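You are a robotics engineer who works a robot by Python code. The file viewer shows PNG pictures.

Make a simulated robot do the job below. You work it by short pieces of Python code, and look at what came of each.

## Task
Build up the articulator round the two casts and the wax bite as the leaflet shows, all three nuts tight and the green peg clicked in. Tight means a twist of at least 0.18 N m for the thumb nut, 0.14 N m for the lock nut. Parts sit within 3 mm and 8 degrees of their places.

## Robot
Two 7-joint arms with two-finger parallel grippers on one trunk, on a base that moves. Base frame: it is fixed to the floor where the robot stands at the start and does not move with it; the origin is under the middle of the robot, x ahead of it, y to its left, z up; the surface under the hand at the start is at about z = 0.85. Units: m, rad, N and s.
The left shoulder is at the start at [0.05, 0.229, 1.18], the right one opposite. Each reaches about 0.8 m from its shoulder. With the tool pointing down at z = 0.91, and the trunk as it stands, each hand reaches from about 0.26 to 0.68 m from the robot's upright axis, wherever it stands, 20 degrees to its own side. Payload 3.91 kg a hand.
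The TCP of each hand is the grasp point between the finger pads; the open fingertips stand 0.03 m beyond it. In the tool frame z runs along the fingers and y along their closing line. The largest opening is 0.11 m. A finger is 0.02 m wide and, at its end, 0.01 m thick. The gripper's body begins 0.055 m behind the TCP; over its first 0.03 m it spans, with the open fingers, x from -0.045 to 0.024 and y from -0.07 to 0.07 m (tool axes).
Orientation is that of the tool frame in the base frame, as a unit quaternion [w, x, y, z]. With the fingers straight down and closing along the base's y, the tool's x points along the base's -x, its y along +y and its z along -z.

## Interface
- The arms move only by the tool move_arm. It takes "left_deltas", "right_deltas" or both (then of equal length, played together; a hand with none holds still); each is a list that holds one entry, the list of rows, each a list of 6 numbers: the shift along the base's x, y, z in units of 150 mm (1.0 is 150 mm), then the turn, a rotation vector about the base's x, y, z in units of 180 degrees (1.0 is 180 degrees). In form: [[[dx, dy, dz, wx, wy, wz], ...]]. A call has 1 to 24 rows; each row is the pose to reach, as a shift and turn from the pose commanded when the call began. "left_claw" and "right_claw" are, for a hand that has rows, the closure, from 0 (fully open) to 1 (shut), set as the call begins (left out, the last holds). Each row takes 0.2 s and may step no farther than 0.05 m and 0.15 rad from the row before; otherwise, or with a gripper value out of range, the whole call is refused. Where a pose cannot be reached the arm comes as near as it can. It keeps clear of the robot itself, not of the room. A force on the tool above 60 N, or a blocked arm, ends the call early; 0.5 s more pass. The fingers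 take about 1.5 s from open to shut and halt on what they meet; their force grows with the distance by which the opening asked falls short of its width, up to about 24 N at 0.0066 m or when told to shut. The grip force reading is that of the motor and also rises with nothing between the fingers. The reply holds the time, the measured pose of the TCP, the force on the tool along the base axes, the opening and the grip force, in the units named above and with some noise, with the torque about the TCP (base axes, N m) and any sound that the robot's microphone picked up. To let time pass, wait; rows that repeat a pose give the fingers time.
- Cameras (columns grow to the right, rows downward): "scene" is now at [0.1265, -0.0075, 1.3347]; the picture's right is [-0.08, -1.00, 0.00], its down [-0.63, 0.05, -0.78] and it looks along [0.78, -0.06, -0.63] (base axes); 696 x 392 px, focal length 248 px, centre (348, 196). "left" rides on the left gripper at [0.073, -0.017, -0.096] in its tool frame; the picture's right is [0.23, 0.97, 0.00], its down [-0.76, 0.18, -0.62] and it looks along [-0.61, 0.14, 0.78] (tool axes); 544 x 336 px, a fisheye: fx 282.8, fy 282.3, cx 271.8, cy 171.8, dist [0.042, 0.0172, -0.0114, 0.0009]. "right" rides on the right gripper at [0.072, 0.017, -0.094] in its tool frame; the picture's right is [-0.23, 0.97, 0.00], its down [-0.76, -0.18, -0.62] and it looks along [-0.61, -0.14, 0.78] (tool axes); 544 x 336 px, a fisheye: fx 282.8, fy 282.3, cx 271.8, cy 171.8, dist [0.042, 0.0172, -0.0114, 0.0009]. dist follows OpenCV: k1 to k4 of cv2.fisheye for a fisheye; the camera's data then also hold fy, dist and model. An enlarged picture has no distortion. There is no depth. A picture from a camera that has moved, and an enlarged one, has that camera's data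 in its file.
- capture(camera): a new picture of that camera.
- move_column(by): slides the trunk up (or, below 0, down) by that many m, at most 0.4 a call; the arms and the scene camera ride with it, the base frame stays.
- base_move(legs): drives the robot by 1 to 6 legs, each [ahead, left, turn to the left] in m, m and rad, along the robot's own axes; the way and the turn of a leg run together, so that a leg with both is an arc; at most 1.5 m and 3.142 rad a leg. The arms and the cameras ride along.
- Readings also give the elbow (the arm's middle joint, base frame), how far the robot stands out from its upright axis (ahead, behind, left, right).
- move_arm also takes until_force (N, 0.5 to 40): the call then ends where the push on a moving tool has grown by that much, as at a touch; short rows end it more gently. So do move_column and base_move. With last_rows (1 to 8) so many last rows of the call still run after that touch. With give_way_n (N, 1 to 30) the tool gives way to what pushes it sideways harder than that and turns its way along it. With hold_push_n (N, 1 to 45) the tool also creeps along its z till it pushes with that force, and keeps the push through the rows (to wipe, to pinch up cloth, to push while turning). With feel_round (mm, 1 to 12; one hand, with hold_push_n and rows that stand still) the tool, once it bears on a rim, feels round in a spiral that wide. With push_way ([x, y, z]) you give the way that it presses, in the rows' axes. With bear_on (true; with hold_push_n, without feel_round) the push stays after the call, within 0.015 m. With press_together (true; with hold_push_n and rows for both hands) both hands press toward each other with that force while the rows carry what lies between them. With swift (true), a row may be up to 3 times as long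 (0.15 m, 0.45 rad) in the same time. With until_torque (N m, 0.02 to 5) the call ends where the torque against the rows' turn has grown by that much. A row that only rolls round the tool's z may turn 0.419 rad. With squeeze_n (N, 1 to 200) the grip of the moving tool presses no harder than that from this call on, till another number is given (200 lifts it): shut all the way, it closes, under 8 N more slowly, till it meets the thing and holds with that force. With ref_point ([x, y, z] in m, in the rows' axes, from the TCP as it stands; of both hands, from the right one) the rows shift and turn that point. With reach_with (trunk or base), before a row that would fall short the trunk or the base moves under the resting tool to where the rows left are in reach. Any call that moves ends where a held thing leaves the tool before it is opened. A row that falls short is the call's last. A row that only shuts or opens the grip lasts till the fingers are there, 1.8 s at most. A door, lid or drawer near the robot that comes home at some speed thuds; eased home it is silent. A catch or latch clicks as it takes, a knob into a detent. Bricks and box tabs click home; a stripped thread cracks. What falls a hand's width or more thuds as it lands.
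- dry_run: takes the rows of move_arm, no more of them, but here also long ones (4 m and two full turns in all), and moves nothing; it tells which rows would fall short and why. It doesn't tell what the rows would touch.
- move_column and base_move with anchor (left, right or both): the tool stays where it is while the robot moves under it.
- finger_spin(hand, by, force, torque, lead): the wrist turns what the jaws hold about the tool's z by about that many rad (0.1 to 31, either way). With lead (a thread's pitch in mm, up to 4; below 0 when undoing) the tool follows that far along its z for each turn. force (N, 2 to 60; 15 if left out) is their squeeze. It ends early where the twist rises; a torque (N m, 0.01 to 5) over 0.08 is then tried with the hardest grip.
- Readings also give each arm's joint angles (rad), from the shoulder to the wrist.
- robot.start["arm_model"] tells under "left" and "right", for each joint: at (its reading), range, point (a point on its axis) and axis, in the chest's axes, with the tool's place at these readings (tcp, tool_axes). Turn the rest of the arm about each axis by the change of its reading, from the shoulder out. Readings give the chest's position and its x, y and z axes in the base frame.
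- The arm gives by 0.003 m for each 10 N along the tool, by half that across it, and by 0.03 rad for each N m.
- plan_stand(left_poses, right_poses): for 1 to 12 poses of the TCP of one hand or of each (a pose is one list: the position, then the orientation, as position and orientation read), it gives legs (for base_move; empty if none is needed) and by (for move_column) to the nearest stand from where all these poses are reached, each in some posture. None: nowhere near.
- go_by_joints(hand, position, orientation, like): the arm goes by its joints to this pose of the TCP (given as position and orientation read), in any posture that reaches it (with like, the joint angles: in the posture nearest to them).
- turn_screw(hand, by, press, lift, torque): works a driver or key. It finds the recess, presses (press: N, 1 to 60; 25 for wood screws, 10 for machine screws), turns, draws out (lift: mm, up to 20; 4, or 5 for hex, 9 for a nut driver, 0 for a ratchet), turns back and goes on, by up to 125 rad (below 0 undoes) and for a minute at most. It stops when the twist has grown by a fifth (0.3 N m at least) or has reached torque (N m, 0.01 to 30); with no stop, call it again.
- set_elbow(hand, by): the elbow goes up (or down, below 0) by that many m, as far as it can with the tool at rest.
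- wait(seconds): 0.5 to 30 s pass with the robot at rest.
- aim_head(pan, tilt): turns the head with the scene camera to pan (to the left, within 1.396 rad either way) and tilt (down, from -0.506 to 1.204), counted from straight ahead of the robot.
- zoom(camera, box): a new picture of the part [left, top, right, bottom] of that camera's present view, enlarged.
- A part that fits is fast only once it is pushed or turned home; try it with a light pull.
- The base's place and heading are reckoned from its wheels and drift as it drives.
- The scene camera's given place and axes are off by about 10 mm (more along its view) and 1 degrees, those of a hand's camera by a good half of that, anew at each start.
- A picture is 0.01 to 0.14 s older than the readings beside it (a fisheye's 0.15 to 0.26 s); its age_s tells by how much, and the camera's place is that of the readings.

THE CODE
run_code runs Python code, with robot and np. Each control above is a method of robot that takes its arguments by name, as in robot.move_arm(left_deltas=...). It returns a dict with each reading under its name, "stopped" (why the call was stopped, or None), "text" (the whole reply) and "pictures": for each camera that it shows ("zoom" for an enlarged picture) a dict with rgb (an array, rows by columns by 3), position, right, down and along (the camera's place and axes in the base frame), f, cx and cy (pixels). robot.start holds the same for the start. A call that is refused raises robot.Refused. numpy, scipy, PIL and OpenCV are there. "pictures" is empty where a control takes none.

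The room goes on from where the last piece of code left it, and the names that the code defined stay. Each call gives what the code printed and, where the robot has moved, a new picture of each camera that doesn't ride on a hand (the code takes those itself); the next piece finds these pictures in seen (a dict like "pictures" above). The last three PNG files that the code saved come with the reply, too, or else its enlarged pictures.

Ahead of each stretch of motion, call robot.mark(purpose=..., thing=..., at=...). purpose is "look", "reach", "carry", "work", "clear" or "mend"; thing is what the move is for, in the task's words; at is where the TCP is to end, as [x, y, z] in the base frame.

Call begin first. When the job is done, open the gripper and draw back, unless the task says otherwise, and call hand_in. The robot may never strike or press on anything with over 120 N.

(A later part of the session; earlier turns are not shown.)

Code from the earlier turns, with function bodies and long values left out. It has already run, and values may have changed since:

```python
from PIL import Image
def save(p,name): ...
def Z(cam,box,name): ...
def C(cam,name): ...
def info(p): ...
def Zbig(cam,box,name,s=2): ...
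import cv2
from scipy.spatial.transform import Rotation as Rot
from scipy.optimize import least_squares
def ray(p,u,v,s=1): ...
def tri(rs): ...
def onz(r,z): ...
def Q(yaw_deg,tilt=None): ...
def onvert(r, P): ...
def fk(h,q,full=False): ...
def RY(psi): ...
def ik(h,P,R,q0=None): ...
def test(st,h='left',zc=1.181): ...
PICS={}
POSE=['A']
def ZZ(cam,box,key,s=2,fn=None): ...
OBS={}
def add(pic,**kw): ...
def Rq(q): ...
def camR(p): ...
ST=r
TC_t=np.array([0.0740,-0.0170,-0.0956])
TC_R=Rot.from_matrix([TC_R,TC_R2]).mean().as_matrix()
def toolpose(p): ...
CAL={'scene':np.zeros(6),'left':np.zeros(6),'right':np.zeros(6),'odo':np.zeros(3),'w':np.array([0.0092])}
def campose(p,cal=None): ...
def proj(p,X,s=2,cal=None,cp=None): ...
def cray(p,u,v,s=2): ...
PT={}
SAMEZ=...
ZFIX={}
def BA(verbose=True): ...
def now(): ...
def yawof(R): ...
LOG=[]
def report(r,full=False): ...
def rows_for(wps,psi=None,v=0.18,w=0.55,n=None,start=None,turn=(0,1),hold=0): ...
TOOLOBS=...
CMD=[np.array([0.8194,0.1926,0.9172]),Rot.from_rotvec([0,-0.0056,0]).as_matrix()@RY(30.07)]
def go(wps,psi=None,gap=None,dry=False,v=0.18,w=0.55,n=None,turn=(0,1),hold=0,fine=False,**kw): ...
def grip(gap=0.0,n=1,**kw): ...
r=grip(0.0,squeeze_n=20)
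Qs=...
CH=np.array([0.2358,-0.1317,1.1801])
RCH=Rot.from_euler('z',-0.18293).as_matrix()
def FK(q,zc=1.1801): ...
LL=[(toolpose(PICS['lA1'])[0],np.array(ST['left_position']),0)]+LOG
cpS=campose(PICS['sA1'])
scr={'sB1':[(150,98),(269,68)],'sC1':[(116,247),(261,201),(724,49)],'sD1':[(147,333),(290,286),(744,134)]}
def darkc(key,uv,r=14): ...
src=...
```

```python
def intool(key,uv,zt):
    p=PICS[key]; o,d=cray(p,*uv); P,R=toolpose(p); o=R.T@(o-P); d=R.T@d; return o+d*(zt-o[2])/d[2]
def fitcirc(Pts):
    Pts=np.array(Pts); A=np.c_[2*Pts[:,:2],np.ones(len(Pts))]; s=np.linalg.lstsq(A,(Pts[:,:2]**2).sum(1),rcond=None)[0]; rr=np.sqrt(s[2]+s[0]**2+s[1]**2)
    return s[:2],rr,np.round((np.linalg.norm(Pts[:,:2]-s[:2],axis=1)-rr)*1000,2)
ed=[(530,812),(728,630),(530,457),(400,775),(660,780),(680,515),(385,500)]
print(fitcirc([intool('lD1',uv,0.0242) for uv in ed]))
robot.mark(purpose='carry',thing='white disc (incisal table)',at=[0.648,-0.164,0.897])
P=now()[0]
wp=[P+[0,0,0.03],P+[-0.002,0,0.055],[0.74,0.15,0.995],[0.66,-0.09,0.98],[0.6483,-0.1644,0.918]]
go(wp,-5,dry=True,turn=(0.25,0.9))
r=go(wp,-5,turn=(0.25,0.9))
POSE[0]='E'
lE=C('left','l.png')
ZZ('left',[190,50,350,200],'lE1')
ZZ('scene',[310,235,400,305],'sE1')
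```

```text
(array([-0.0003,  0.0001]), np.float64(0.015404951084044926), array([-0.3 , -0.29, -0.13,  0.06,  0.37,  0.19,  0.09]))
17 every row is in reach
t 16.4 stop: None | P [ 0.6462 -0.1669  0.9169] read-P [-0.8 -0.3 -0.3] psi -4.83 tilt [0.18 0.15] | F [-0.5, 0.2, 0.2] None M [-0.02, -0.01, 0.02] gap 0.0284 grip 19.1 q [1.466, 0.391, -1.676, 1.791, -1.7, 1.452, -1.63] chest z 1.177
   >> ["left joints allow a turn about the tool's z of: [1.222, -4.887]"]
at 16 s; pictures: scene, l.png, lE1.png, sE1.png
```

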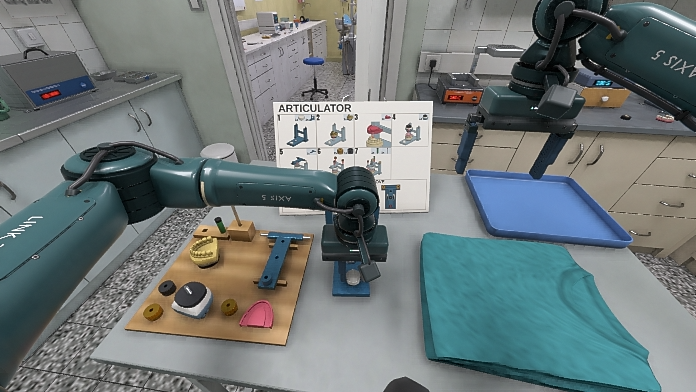

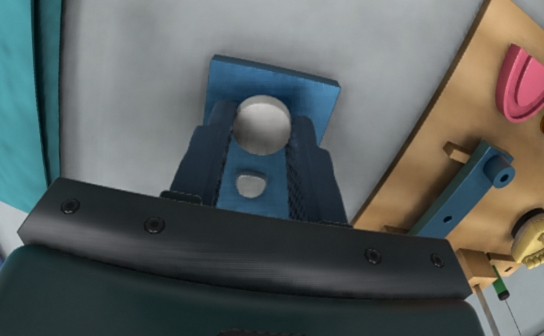

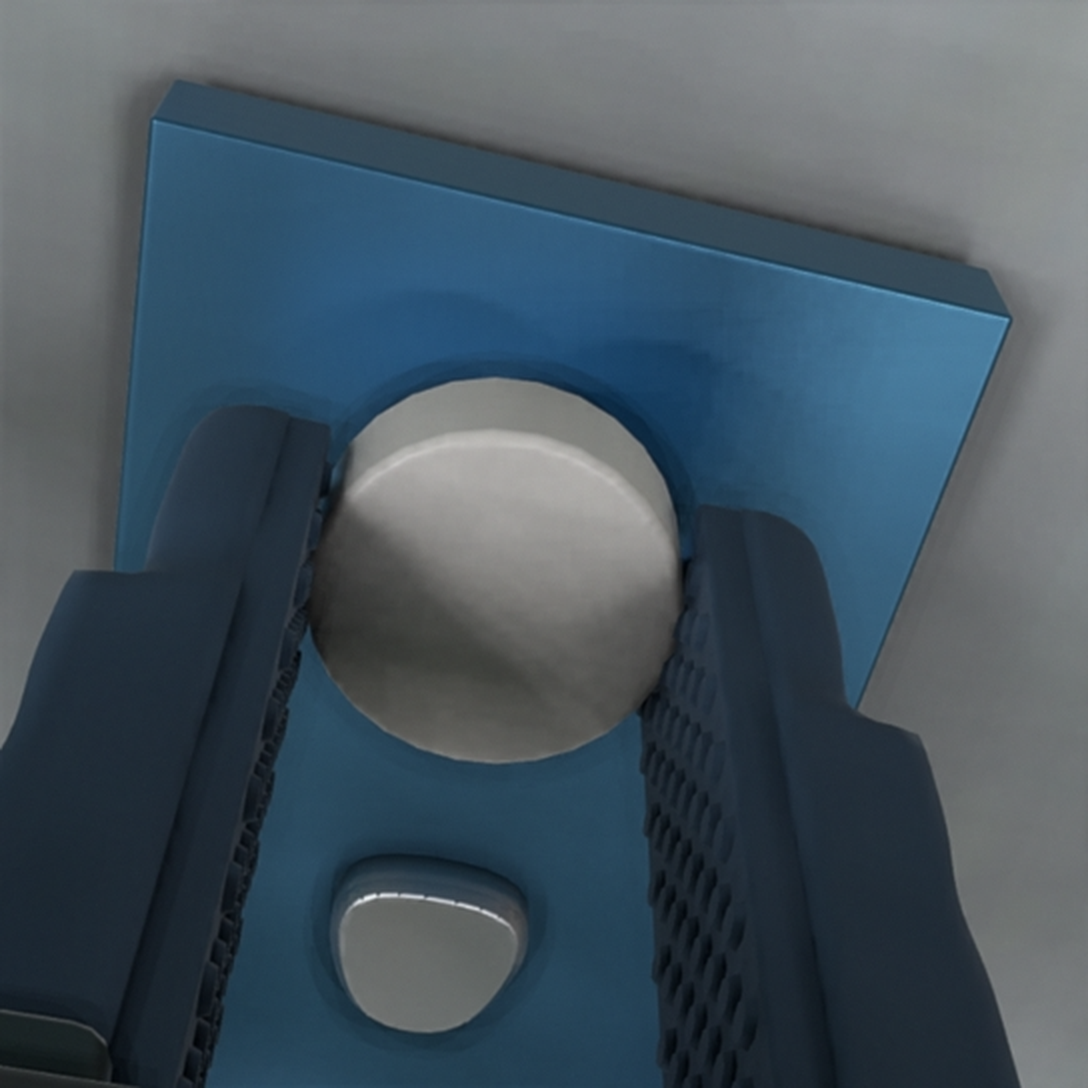

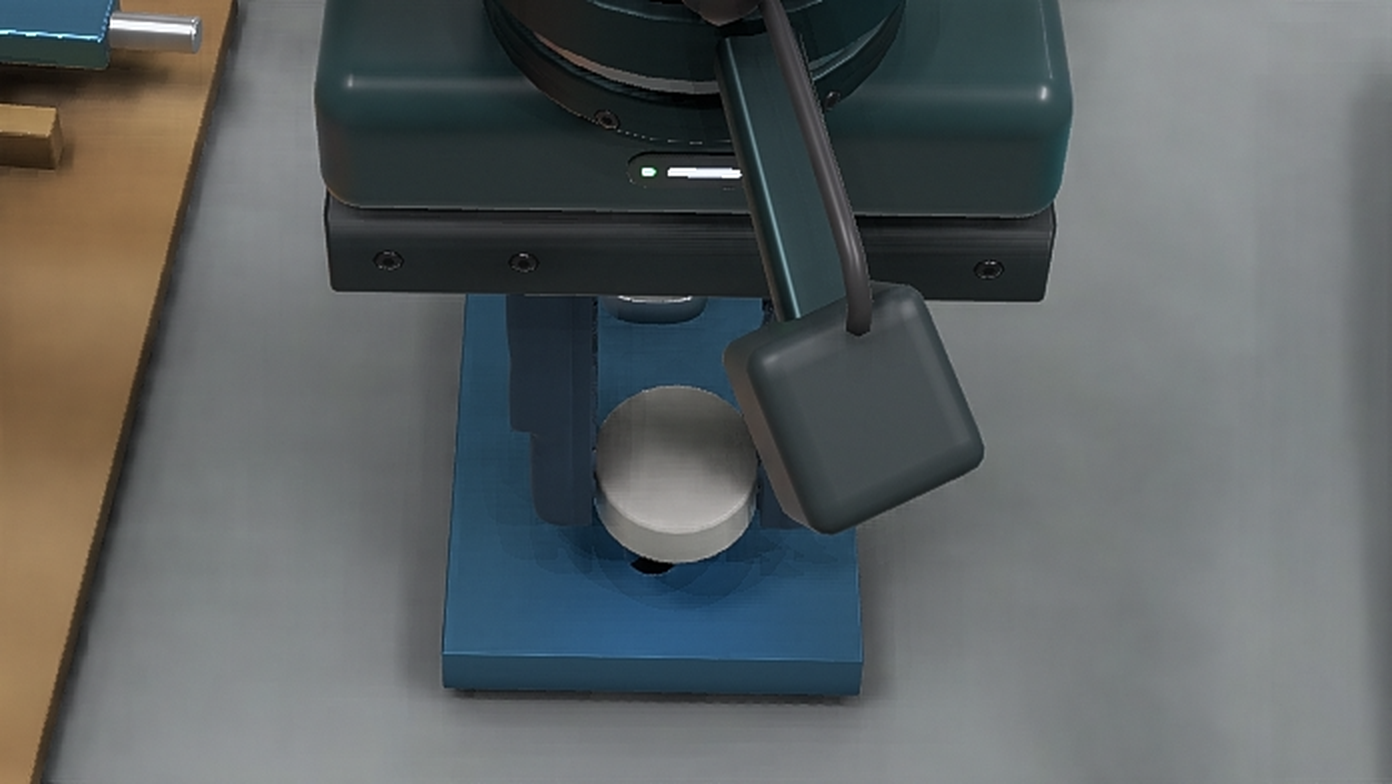

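```python
ZZ('left',[400,20,544,240],'lE2')
add('lE1',bFR=(153,120),bFL=(1010,320),key=(428,962))
add('sE1',bFL=(442,654),bFR=(863,660))
import inspect
print(proj(PICS['lE1'],PT['bFR']),proj(PICS['lE1'],PT['bFL']),proj(PICS['lE1'],PT['key']))
print(proj(PICS['lE2'],PT['uaF']),proj(PICS['lE2'],PT['uaM']))
```

```text
[142.9678 134.252 ] [989.8022 327.5051] [409.6239 964.4064]
[544.9559 800.8866] [259.7631 947.5067]
at 16 s; pictures: lE2.png
```

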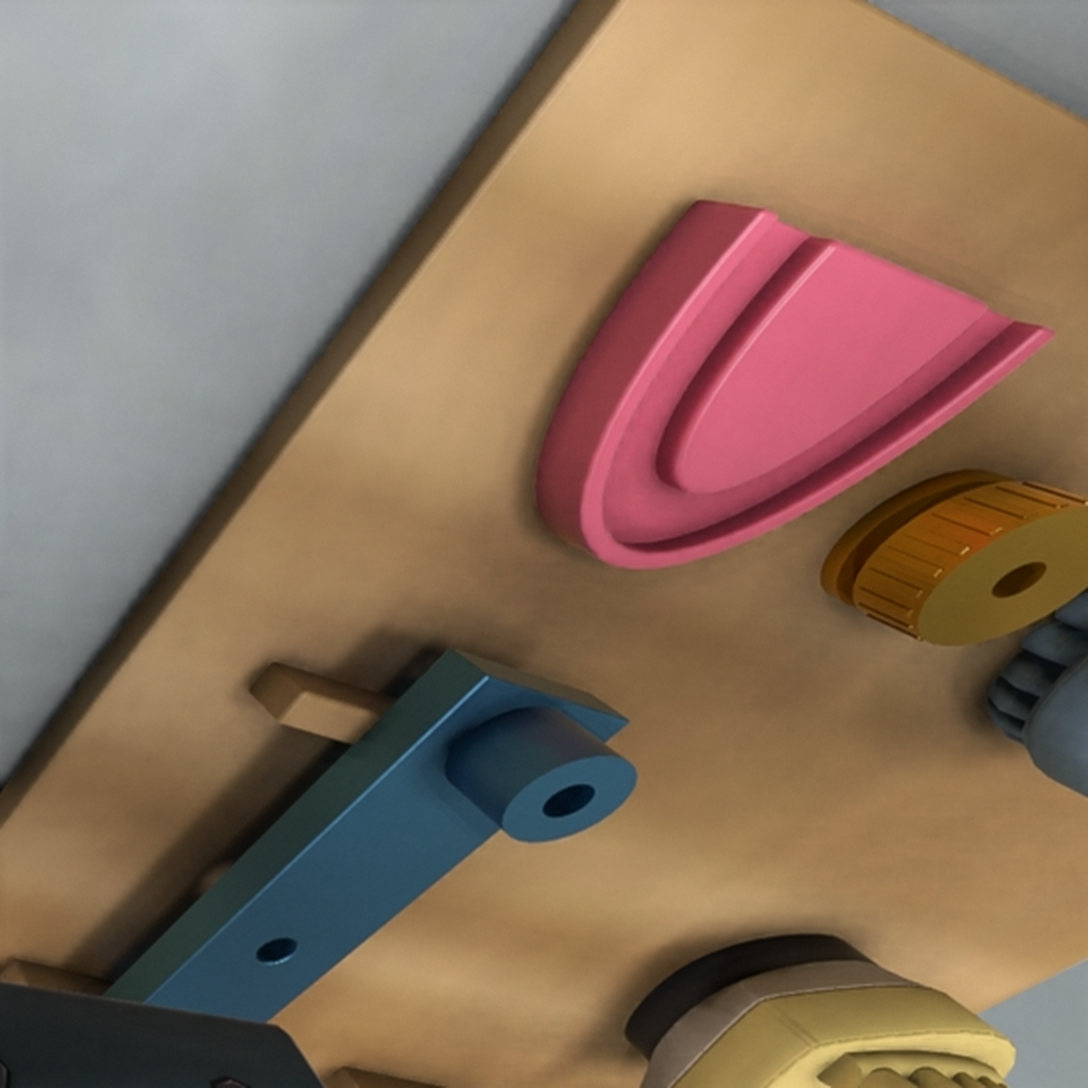

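```python
add('lE2',uaF=(568,800),uaM=(277,951),brass2=(1019,579),uaNR=(489,676),uaNL=(629,721))
PE={}; HELD=[]  # (pic, uv, tool point, left pic)
def BA(verbose=True):
    names=sorted({n for _,n in OBS}); cnt={n:len({PICS[k]['pose'] for k,m in OBS if m==n}) for n in names}; names=[n for n in names if cnt[n]>1]
    for n in names:
        if n not in PT: PT[n]=tri([cray(k,*uv) for (k,m),uv in OBS.items() if m==n])[0]
    idx={n:i for i,n in enumerate(names)}
    obs=[(k,n,uv) for (k,n),uv in OBS.items() if n in idx]
    pics=sorted({k for k,_,_ in obs}|{k for k,_,_ in TOOLOBS}|{h[0] for h in HELD}|{h[3] for h in HELD})
    poses=sorted({PICS[k]['pose'] for k in pics}); pidx={q:i for i,q in enumerate(poses)}; NP=len(poses)
    psig=np.array([[.0002]*3+[.0005]*3 if 'scene' in q else [.0005]*3+[.0015]*3 for q in poses])
    by={k:([idx[n] for kk,n,_ in obs if kk==k],np.array([uv for kk,n,uv in obs if kk==k],float).reshape(-1,2),[n for kk,n,_ in obs if kk==k]) for k in pics}
    CR={k:camR(PICS[k]) for k in pics}; CO={k:np.array(PICS[k]['position']) for k in pics}
    SG={k:np.array([3.0 if n in('key','white','green','red') else 1.5 for n in by[k][2]])[:,None] for k in pics}
    def unpack(x): return {'scene':x[0:6],'left':x[6:12],'right':x[12:18],'odo':x[18:21],'w':x[21:22]},x[22:22+6*NP].reshape(-1,6),x[22+6*NP:].reshape(-1,3)
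    def res(x,lab=None):
        cal,pe,X=unpack(x); out=[]; RE=Rot.from_rotvec(pe[:,3:]).as_matrix(); RC={c:Rot.from_rotvec(cal[c][3:]).as_matrix() for c in('scene','left','right')}; Rz=Rot.from_rotvec([0,0,cal['odo'][2]]).as_matrix(); G={}; CP={}
        for k in pics:
            p=PICS[k]; j=pidx[p['pose']]; o=CO[k]+pe[j,:3]; R=CR[k]@RE[j]; G[k]=(o,R); o=o+R@cal[p['cam']][:3]; R=R@RC[p['cam']]
            if p['stand']==0: o=Rz@o+[cal['odo'][0],cal['odo'][1],0]; R=Rz@R
            CP[k]=(o,R); ii,uv,ns=by[k]
            if len(ii):
                r=proj(p,X[ii],cp=(o,R))-uv; out.append((r/SG[k]).ravel())
                if lab is not None: lab+= [(k,n,np.round(q,1)) for n,q in zip(ns,r)]
        def tp(k):
            R=G[k][1]@TC_R.T; return G[k][0]-R@TC_t,R
        for k,uv,Xt in TOOLOBS:
            P,R=tp(k); Xt=np.array(Xt,float); Xt[0]=np.sign(Xt[0])*cal['w'][0]
            r=proj(PICS[k],P+R@Xt,cp=CP[k])-uv; out.append(r/4.0)
            if lab is not None: lab.append((k,'tip',np.round(r,1)))
        for k,uv,Xt,lp in HELD:
            P,R=tp(lp); r=proj(PICS[k],P+R@np.array(Xt),cp=CP[k])-uv; out.append(r/3.0)
            if lab is not None: lab.append((k,'held',np.round(r,1)))
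        for gz in SAMEZ:
            gz=[idx[n] for n in gz if n in idx]
            if len(gz)>1: out.append((X[gz,2]-X[gz,2].mean())/0.0003)
        for n,z in ZFIX.items(): out.append([(X[idx[n],2]-z)/0.0004])
        out+= [cal['scene'][:3]/0.012,cal['scene'][3:]/0.017,cal['left'][:3]/0.006,cal['left'][3:]/0.01,cal['right'][:3]/0.006,cal['right'][3:]/0.01,cal['odo']/[0.01,0.01,0.01],(cal['w']-0.0095)/0.001,(pe/psig).ravel()]
        return np.concatenate(out)
    x0=np.r_[CAL['scene'],CAL['left'],CAL['right'],CAL['odo'],CAL['w'],np.concatenate([PE.get(q,np.zeros(6)) for q in poses]),np.concatenate([PT[n] for n in names])]
    s=least_squares(res,x0,x_scale=0.001,loss='soft_l1',f_scale=2.0,ftol=1e-6,max_nfev=25)
    cal,pe,X=unpack(s.x); CAL.update({k:v.copy() for k,v in cal.items()})
    for q in poses: PE[q]=pe[pidx[q]].copy()
    for n in names: PT[n]=X[idx[n]].copy()
    lab=[]; res(s.x,lab)
    cov=np.linalg.pinv(s.jac.T@s.jac); sd=np.sqrt(np.diag(cov))
    if verbose:
        for k in CAL: print(k,np.round(CAL[k]*1000,1))
        print('sd',np.round(sd[:22]*1000,1))
        print('rms',np.sqrt(np.mean([np.sum(q**2) for _,_,q in lab])),'big:',[(k,n,q.tolist()) for k,n,q in lab if np.hypot(*q)>4])
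        print('pose dev',{q:np.round(pe[pidx[q]]*1000,1).tolist() for q in poses if np.abs(pe[pidx[q]]*1000).max()>0.6})
    if verbose==True:
        for n in names: print(n,PT[n],np.round(sd[22+6*NP+3*idx[n]:][:3]*1000,1))
def given(p):
    e=PE.get(p.get('pose'),np.zeros(6)); return np.array(p['position'])+e[:3],camR(p)@Rot.from_rotvec(e[3:]).as_matrix()
def campose(p,cal=None):
    o,R=given(p); c=CAL[p['cam']]; o=o+R@c[:3]; R=R@Rot.from_rotvec(c[3:]).as_matrix()
    if p['stand']==0:
        d=CAL['odo']; Rz=Rot.from_rotvec([0,0,d[2]]).as_matrix(); o=Rz@o+[d[0],d[1],0]; R=Rz@R
    return o,R
def toolpose(p):
    o,R=given(p); R=R@TC_R.T; return o-R@TC_t,R
HELD.append(('sE1',(676,460),[-0.0003,0.0001,0.0242],'lE1'))
BA()
P,R=toolpose(PICS['lE1']); print(P, now()[0], FK(r['left_joint angles'],1.177)[0]); D=P+R@[-0.0003,0.0001,0.0342]; print('disc bottom',D,'hole-disc',PT['hole']-D)
```

```text
scene [-7.7  1.9  1.2 -1.4  9.5 -1.4]
left [ 5.8  6.  -1.3  1.  -5.1  1.3]
right [  2.6   3.7 -12.8   6.5   3.6 -11.4]
odo [-5.2  1.7  4.9]
w [9.6]
sd [1.1 1.1 1.  1.7 1.9 1.5 0.3 0.4 0.4 2.2 1.9 1.6 1.1 1.2 1.  2.3 2.3 2.1 0.8 1.1 1.2 0.1]
rms 1.424180281314206 big: [('lA1', 'cFL', [2.7, 4.0]), ('lB1', 'tip', [-1.0, -5.9])]
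pose dev {'A_left': [-0.8, 0.4, 0.2, 0.9, 1.4, -0.1], 'A_right': [-0.1, 0.2, 0.1, 0.5, 1.0, 0.3], 'E_left': [0.4, -0.0, -0.5, 0.0, -1.0, -0.0], 'start_left': [0.2, -0.0, 0.2, -1.2, -0.3, 0.2], 'start_right': [0.1, -0.1, -0.1, -0.3, -0.9, -0.5]}
bFL [ 0.6284 -0.1237  0.863 ] [0.6 0.5 0.9]
bFR [ 0.622  -0.199   0.8633] [0.6 0.6 0.9]
bdFR [ 0.7984 -0.0798  0.8553] [0.9 0.4 1. ]
bdNL [0.5889 0.2565 0.8553] [0.6 0.8 1. ]
black [0.661  0.2108 0.8727] [0.6 0.7 0.9]
blkFR [0.8139 0.0678 0.8953] [0.9 0.5 1. ]
blkNL [0.7888 0.1218 0.8953] [0.9 0.6 1. ]
blkNR [0.781  0.0729 0.8952] [0.8 0.5 1. ]
brass1 [0.6116 0.2123 0.873 ] [0.5 0.7 0.9]
brass2 [0.6121 0.0732 0.8727] [0.5 0.5 0.9]
cFL [ 0.7668 -0.1077  0.8631] [0.8 0.5 1. ]
cFR [ 0.7559 -0.2379  0.863 ] [0.9 0.7 1. ]
green [0.8091 0.1452 0.9121] [0.6 0.4 0.9]
hole [ 0.6467 -0.1633  0.8636] [0.6 0.5 0.9]
key [ 0.706  -0.1681  0.8697] [0.8 0.6 1.1]
pLi [ 0.7664 -0.1286  0.974 ] [0.7 0.5 0.8]
pLo [ 0.7677 -0.1133  0.974 ] [0.7 0.5 0.8]
pRi [ 0.7595 -0.2172  0.9738] [0.9 0.6 0.8]
pRo [ 0.7576 -0.2323  0.9741] [0.9 0.6 0.8]
red [0.8031 0.096  0.9888] [1.6 0.9 1.5]
stL [ 0.7882 -0.1227  0.9873] [0.8 0.5 0.8]
stR [ 0.7795 -0.2264  0.9872] [0.9 0.6 0.8]
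studtop [0.6226 0.1355 0.9255] [0.5 0.6 0.9]
uaF [0.6545 0.0067 0.8927] [0.5 0.4 0.8]
uaM [ 0.7139 -0.0028  0.8777] [0.6 0.4 0.9]
uaNL [0.6454 0.0247 0.8774] [0.5 0.4 0.9]
uaNR [ 0.64   -0.0087  0.8778] [0.5 0.4 0.9]
uaR [ 0.7593 -0.01    0.8776] [0.6 0.4 0.9]
wbNL [0.8043 0.2182 0.8667] [0.6 0.6 1. ]
white [0.8167 0.1927 0.8764] [0.7 0.6 1.2]
[ 0.6466 -0.1671  0.9163] [ 0.6462 -0.1669  0.9169] [ 0.645  -0.1685  0.9158]
disc bottom [ 0.647  -0.1669  0.8821] hole-disc [-0.0003  0.0036 -0.0186]
at 16 s; pictures: none, as the robot has not moved
```

```python
P=now()[0]
tx=P[:2]+[-0.0003,0.0036]
r=go([[tx[0],tx[1],0.913],[tx[0],tx[1],0.908],[tx[0],tx[1],0.894]],-5,fine=True,n=8,until_force=6)
POSE[0]='F'
ZZ('left',[190,50,350,200],'lF1')
ZZ('scene',[310,235,400,305],'sF1')
```

```text
t 18.3 stop: None | P [ 0.6473 -0.162   0.8972] read-P [-0.7 -1.  -1.2] psi -4.78 tilt [ 0.51 -0.11] | F [2.1, -1.8, 2.3] None M [0.01, -0.04, 0.01] gap 0.0284 grip 19.0 q [1.431, 0.401, -1.7, 1.787, -1.744, 1.417, -1.635] chest z 1.177
   >> ["left joints allow a turn about the tool's z of: [1.222, -4.887]"]
at 18 s; pictures: scene, lF1.png, sF1.png
```

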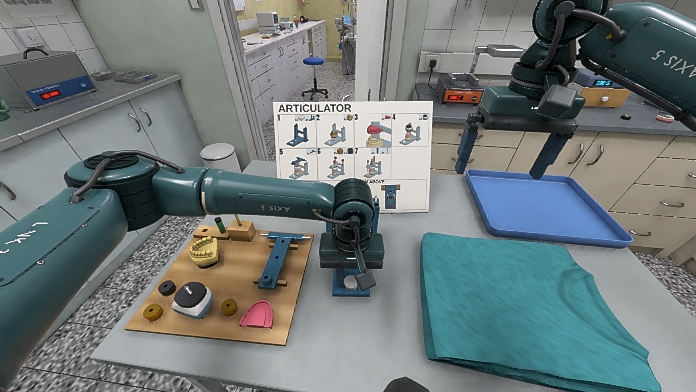

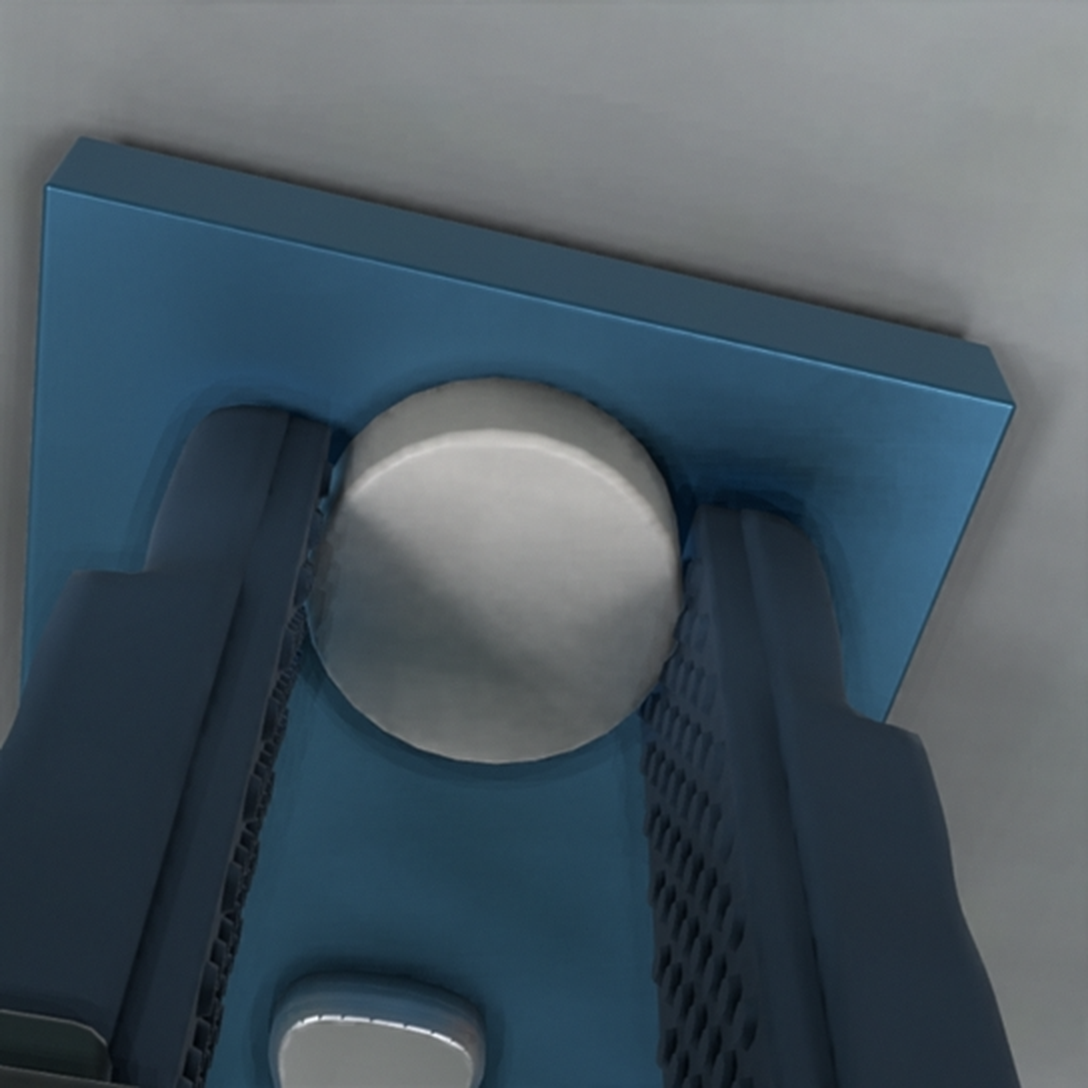

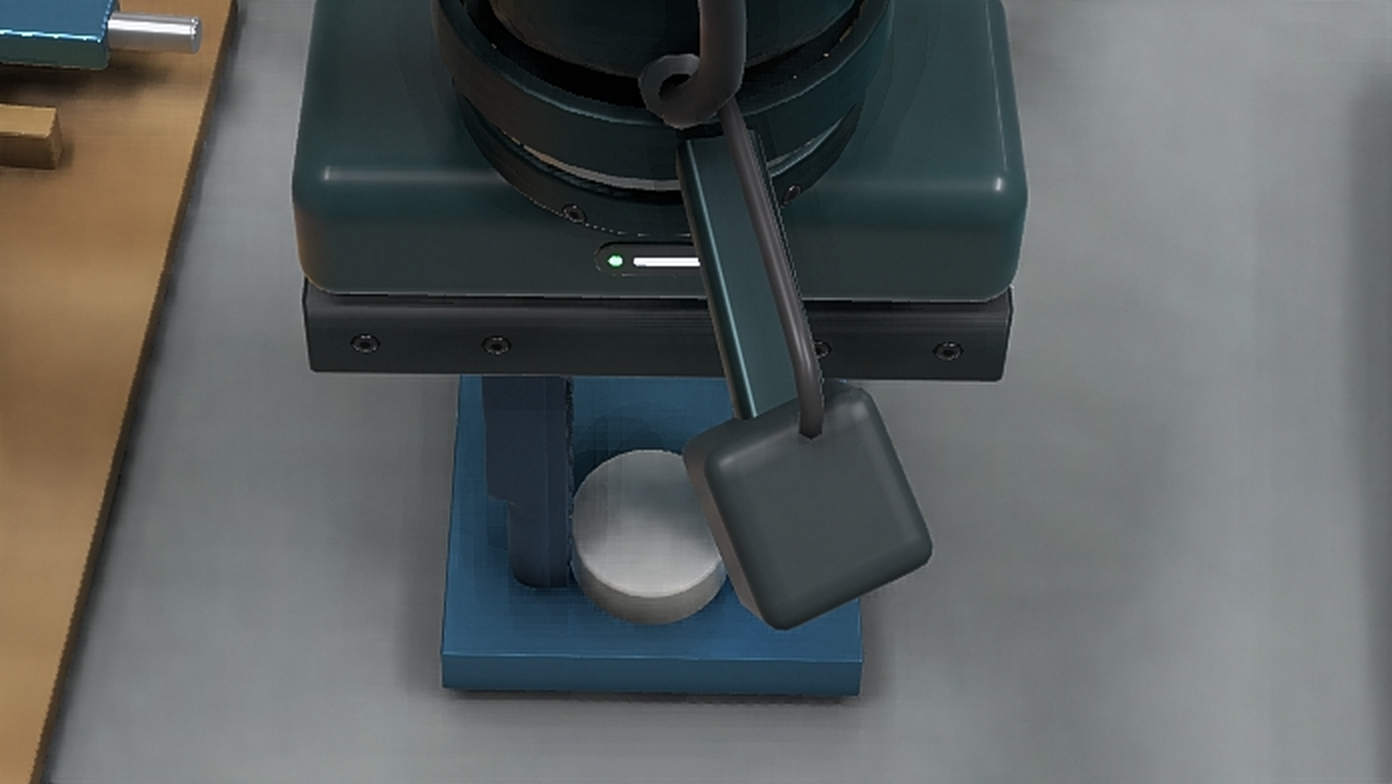

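```python
robot.mark(purpose='work',thing='white disc (incisal table)',at=[0.647,-0.163,0.896])
r=robot.move_arm(left_deltas=[[[0,0,-0.002/0.15,0,0,0],[0,0,-0.0035/0.15,0,0,0],[0,0,-0.0035/0.15,0,0,0],[0,0,-0.0035/0.15,0,0,0]]]); report(r); CMD[0]=CMD[0]+[0,0,-0.0035]
POSE[0]='F2'
ZZ('scene',[310,235,400,305],'sF2')
print(FK(r['left_joint angles'],r['chest position'][2])[0],CMD[0])
```

```text
t 19.2 stop: None | P [ 0.6463 -0.1627  0.8962] read-P [ 0.3 -0.4 -0.4] psi -4.83 tilt [0.3  0.03] | F [2.1, 1.4, 11.5] [1.67, 1.85, 11.09] M [0.08, 0.04, -0.01] gap 0.0284 grip 18.6 q [1.431, 0.398, -1.7, 1.782, -1.742, 1.419, -1.637] chest z 1.1771
   >> ["left joints allow a turn about the tool's z of: [1.396, -4.887]"]
[ 0.6461 -0.1649  0.8953] [ 0.648  -0.1608  0.8916]
at 19 s; pictures: scene, sF2.png
```

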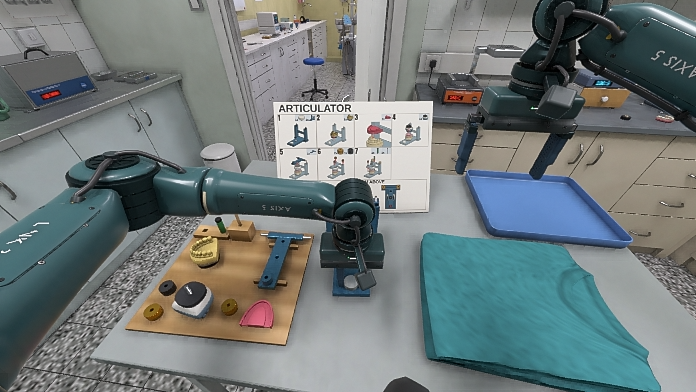

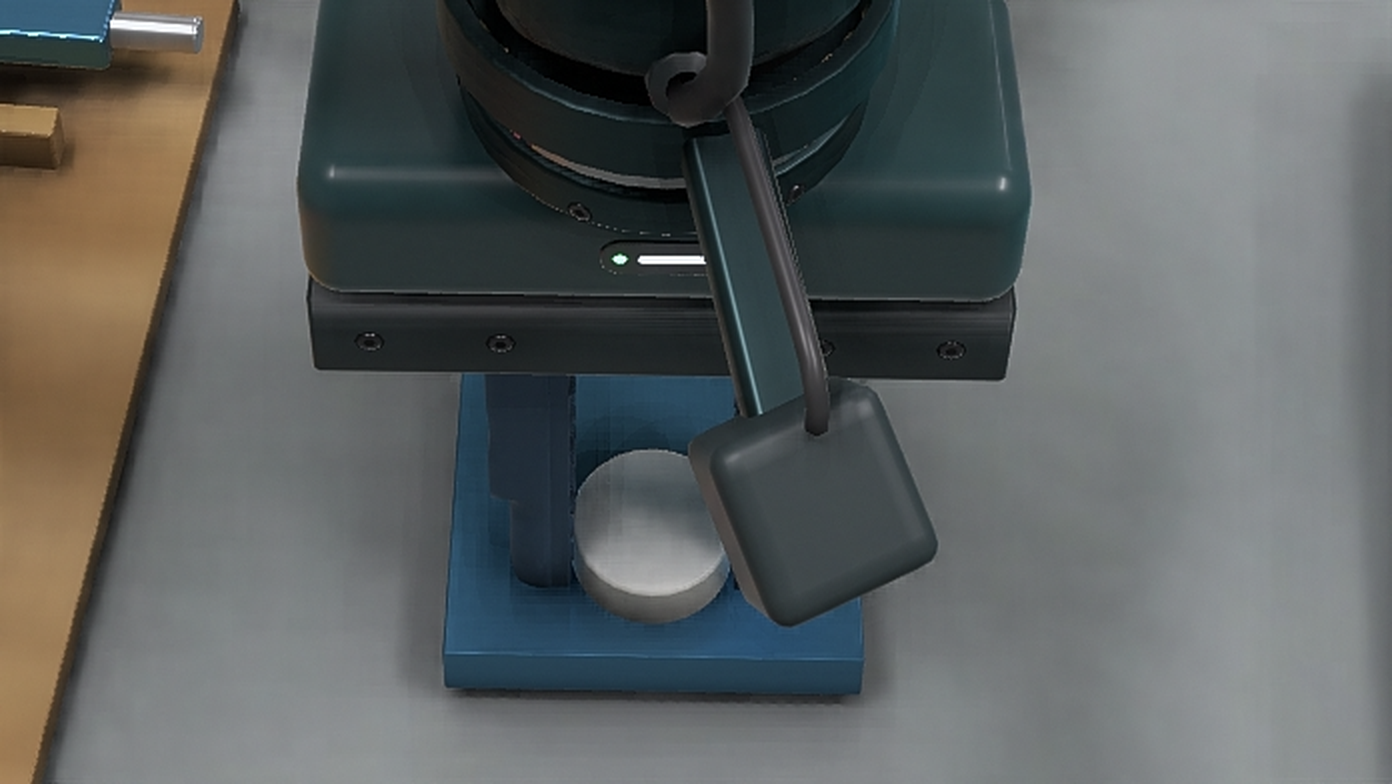

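```python
def T3(*obs):
    X,e=tri([cray(k,u,v) for k,u,v in obs]); return X,[float(x) for x in e]
mF=T3(('sA3',311,479),('lA3',323,1010),('lA4',663,295),('a',533,488),('d',515,949),('sC1',688,628)); print(mF)
mN=T3(('sA3',307,609),('lA3',322,876),('lA4',662,55),('a',567,583),('d',513,868)); print(mN)
m2F=T3(('sA3',265,492),('lA3',358,1001),('lA4',727,275),('a',495,499),('d',545,939)); print(m2F)
m2N=T3(('sA3',259,617),('lA3',363,874),('lA4',731,48),('a',527,588),('d',543,862)); print(m2N)
dv=mF[0]-mN[0]; print(np.degrees(np.arctan2(dv[1],dv[0]))+90); dv=m2F[0]-m2N[0]; print(np.degrees(np.arctan2(dv[1],dv[0]))+90)
print('back corner near',T3(('sA3',375,658),('lA3',268,842),('a',625,640)))
from PIL import ImageDraw
def ortho(key,c,z,half=0.045,head=0.0,N=700,grid=0.01,tool=False):
    # picture: up = heading direction, right = to its right
    p=PICS[key]; a=np.radians(head); ex=np.array([np.cos(a),np.sin(a),0]); ey=np.array([-np.sin(a),np.cos(a),0])
    t=(np.arange(N)+0.5-N/2)*2*half/N; U,V=np.meshgrid(t,t)
    X=np.array([c[0],c[1],z])-V[...,None]*ex-U[...,None]*ey
    uv=proj(p,X,s=1).astype(np.float32)
    im=Image.fromarray(cv2.remap(np.asarray(p['rgb']).astype(np.uint8),uv[...,0],uv[...,1],cv2.INTER_CUBIC)); d=ImageDraw.Draw(im,'RGBA')
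    if grid:
        for i in range(-int(half/grid),int(half/grid)+1):
            q=N/2+i*grid/(2*half)*N; col=(255,0,0,150) if i==0 else (0,0,0,50)
            d.line([(q,0),(q,N)],fill=col); d.line([(0,q),(N,q)],fill=col)
    d.text((4,4),'%s z=%.4f'%(key,z),fill=(255,255,255,255))
    return im
def side(ims,fn):
    W=sum(i.width for i in ims); o=Image.new('RGB',(W,max(i.height for i in ims))); x=0
    for i in ims: o.paste(i,(x,0)); x+=i.width
    o.save(fn)
side([ortho(k,(0.745,0.175),mF[0][2],head=90) for k in('lA3','sA3')],'o1.png')
side([ortho(k,(0.745,0.175),mF[0][2]-0.013,head=90) for k in('lA3','sA3')],'o2.png')
```

```text
(array([0.7589, 0.1507, 0.9024]), [0.3, 0.6, 0.6, 0.3, 0.7, 0.4])
(array([0.719 , 0.1377, 0.9024]), [0.7, 0.4, 0.4, 0.5, 1.1])
(array([0.7551, 0.1593, 0.9026]), [0.2, 0.4, 0.3, 0.1, 0.2])
(array([0.7175, 0.147 , 0.9028]), [0.3, 0.2, 0.2, 0.2, 0.6])
108.05578103892391
108.06654017839537
back corner near (array([0.717 , 0.1268, 0.8874]), [0.4, 0.6, 0.2])
at 19 s; pictures: o1.png, o2.png
```

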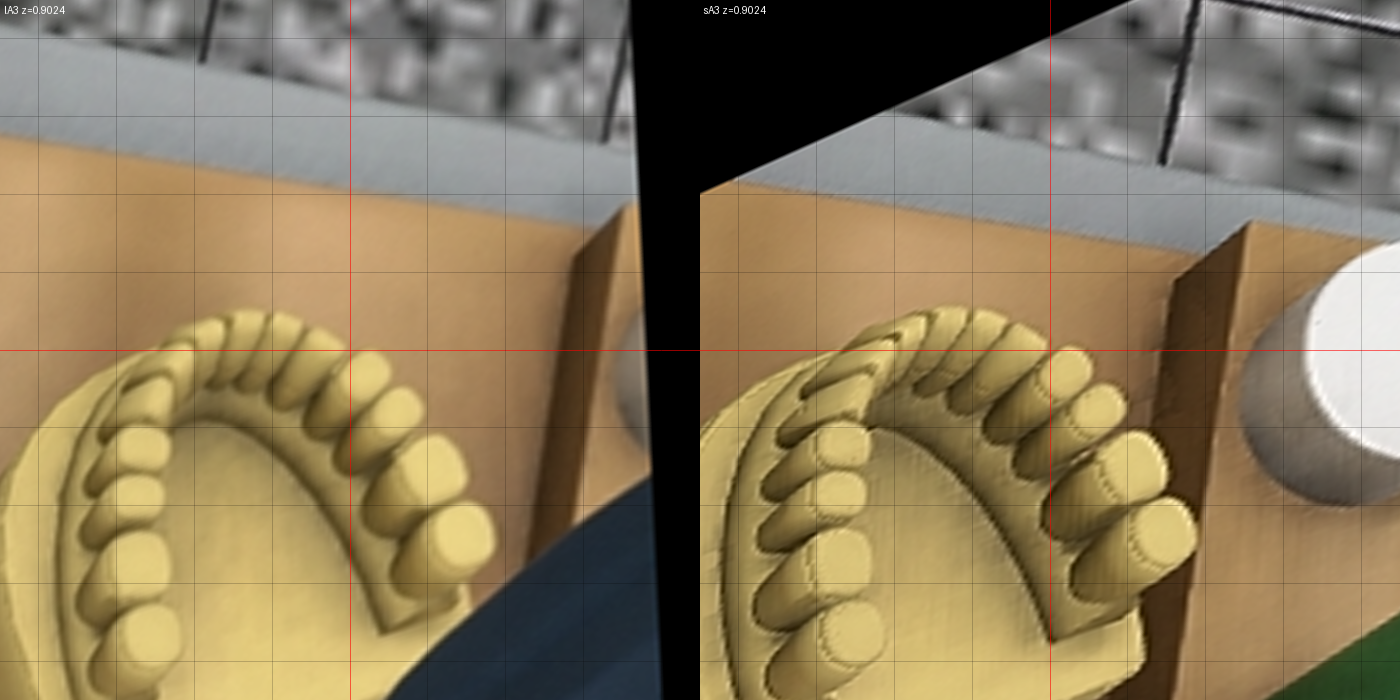

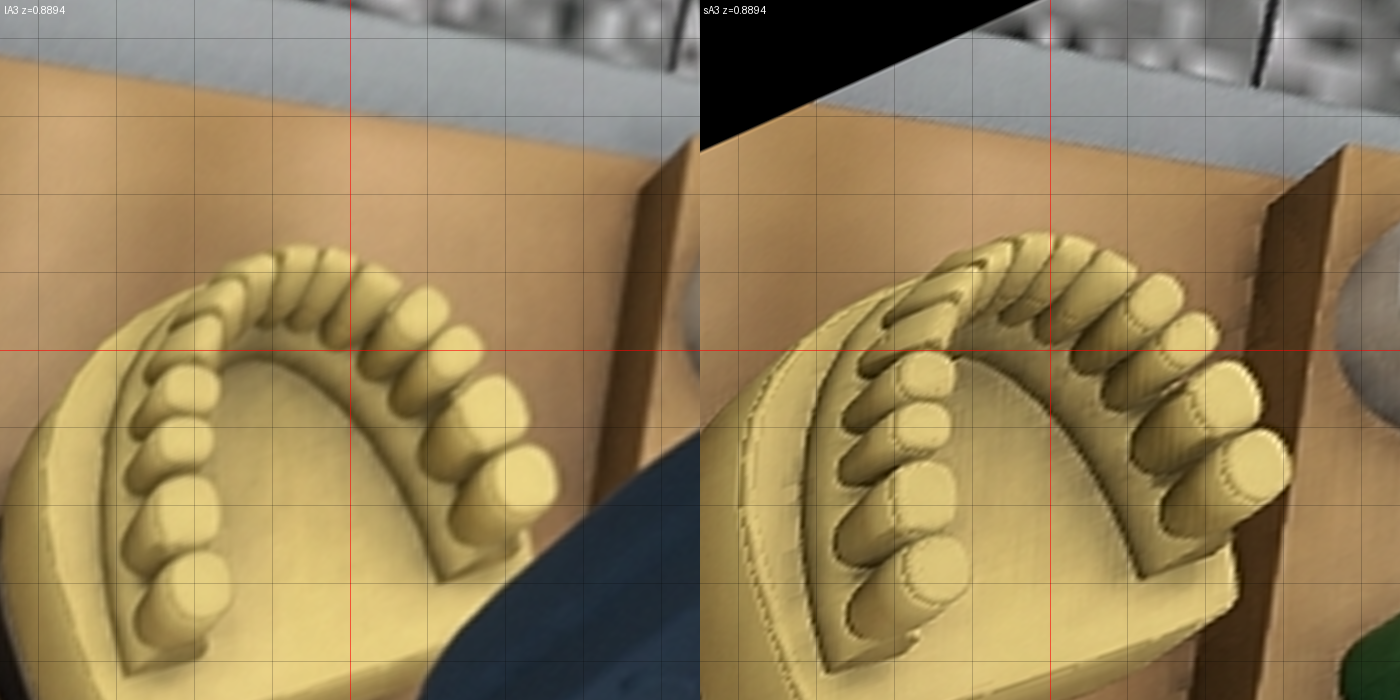

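```python
def U(a): return np.array([np.cos(np.radians(a)),np.sin(np.radians(a)),0])
mm=(mF[0]+mN[0])/2; c0=mm+0.014*U(108.06); print(mm,c0)
side([ortho(k,c0,0.8885,head=108.06) for k in('lA3','sA3')],'o1.png')
side([ortho(k,c0,0.8553,head=108.06,N=466) for k in('lA3','sA3','lE2')],'o2.png')
fe=PT['bFL']-PT['bFR']; print('front edge',np.degrees(np.arctan2(fe[1],fe[0]))-90); fe=PT['stL']-PT['stR']; print(np.degrees(np.arctan2(fe[1],fe[0]))-90)
mid=(PT['stL']+PT['stR'])/2; fe=mid-PT['hole']; HA=np.degrees(np.arctan2(fe[1],fe[0])); print(HA,np.linalg.norm(fe[:2]))
kc=PT['hole']+0.06*U(HA); print(kc)
side([ortho(k,kc,0.8697,half=0.02,grid=0.005,head=HA,N=466) for k in('lE1','e','sA1')],'o3.png')
```

```text
[0.739  0.1442 0.9024] [0.7346 0.1575 0.9024]
front edge -4.860035196388864
-4.776101196309014
-4.689753125999874 0.13764357191982232
[ 0.7065 -0.1682  0.8636]
at 19 s; pictures: o1.png, o2.png, o3.png
```

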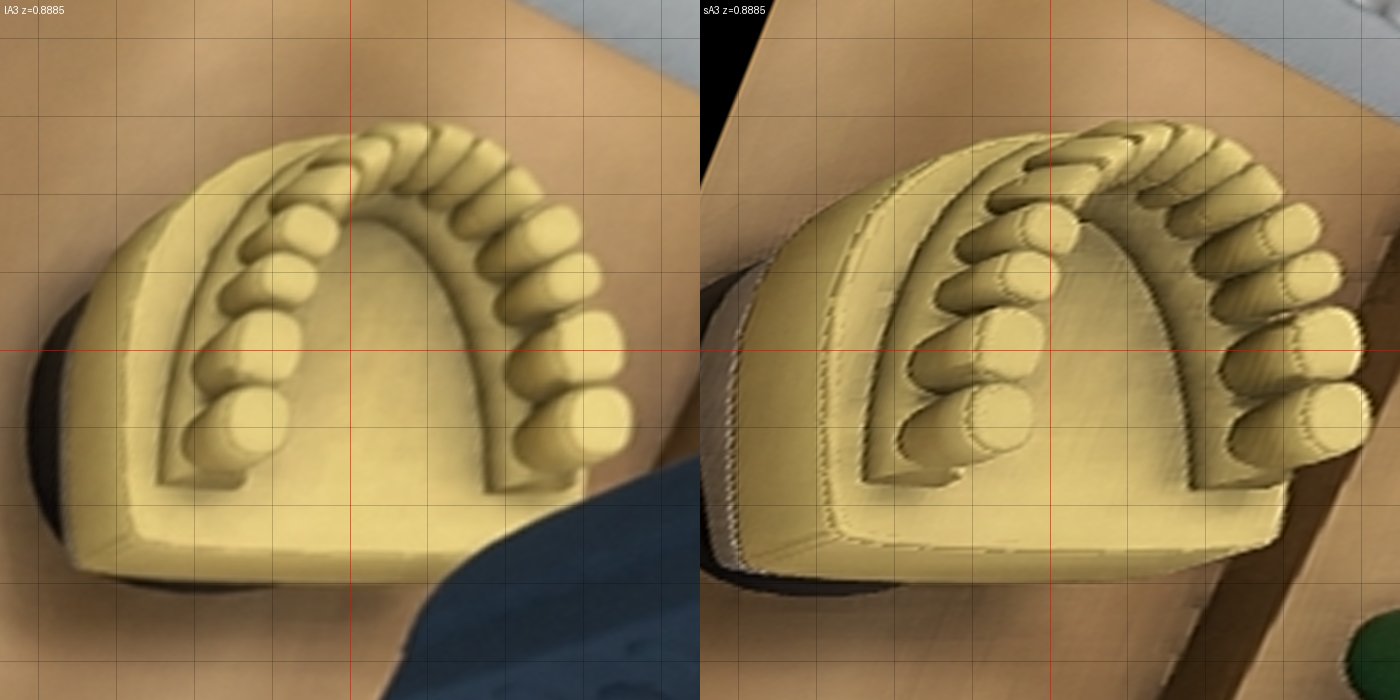

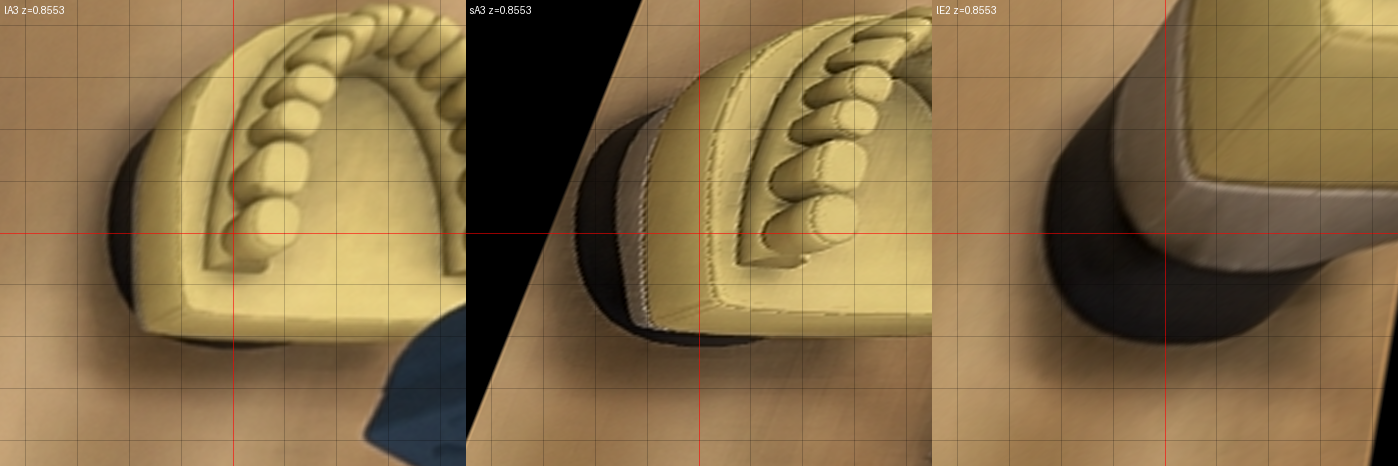

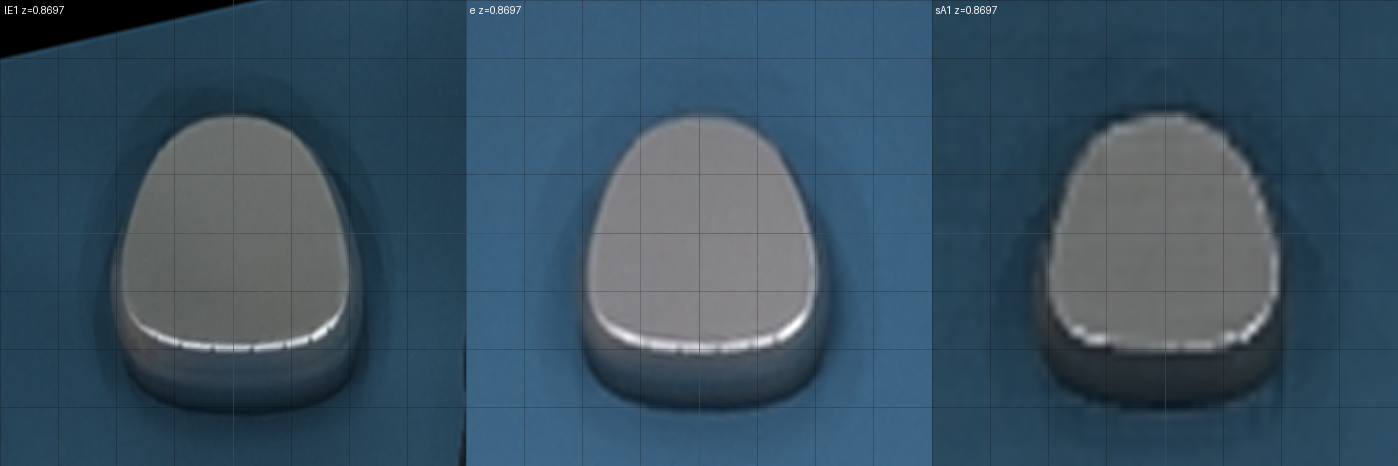

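```python
HA=-4.78
print(T3(('b',717,255),('d',607,625),('f',583,665),('sA2',522,300),('lA3',461,466)))
print('uc corners',T3(('b',828,483),('sA2',577,479),('lA3',392,259),('f',541,514)),T3(('b',508,415),('sA2',378,414),('f',731,600)))
st=PT['studtop']
side([ortho(k,st,0.9035,head=-27,N=466) for k in('lA3','sA2','b')],'o1.png')
side([ortho(k,st,0.881,head=-27,N=466) for k in('lA3','sA2','f')],'o2.png')
print('wax',T3(('sA2',912,546),('lA3',47,168),('lE2',1054,332),('c',433,655)),T3(('sA2',1170,567),('lE2',762,208),('c',685,660)))
side([ortho(k,(0.598,0.018),0.865,head=-5,N=466) for k in('lE2','sA2','d')],'o3.png')
```

```text
(array([0.6236, 0.1357, 0.9032]), [0.6, 1.0, 0.5, 0.7, 0.0])
uc corners (array([0.5898, 0.1175, 0.8836]), [0.5, 0.6, 1.0, 1.0]) (array([0.6087, 0.1702, 0.8836]), [0.2, 0.4, 0.5])
wax (array([0.5781, 0.0459, 0.8654]), [0.3, 0.2, 0.5, 0.8]) (array([ 0.5699, -0.0131,  0.8665]), [0.8, 0.4, 0.4])
at 19 s; pictures: o1.png, o2.png, o3.png
```

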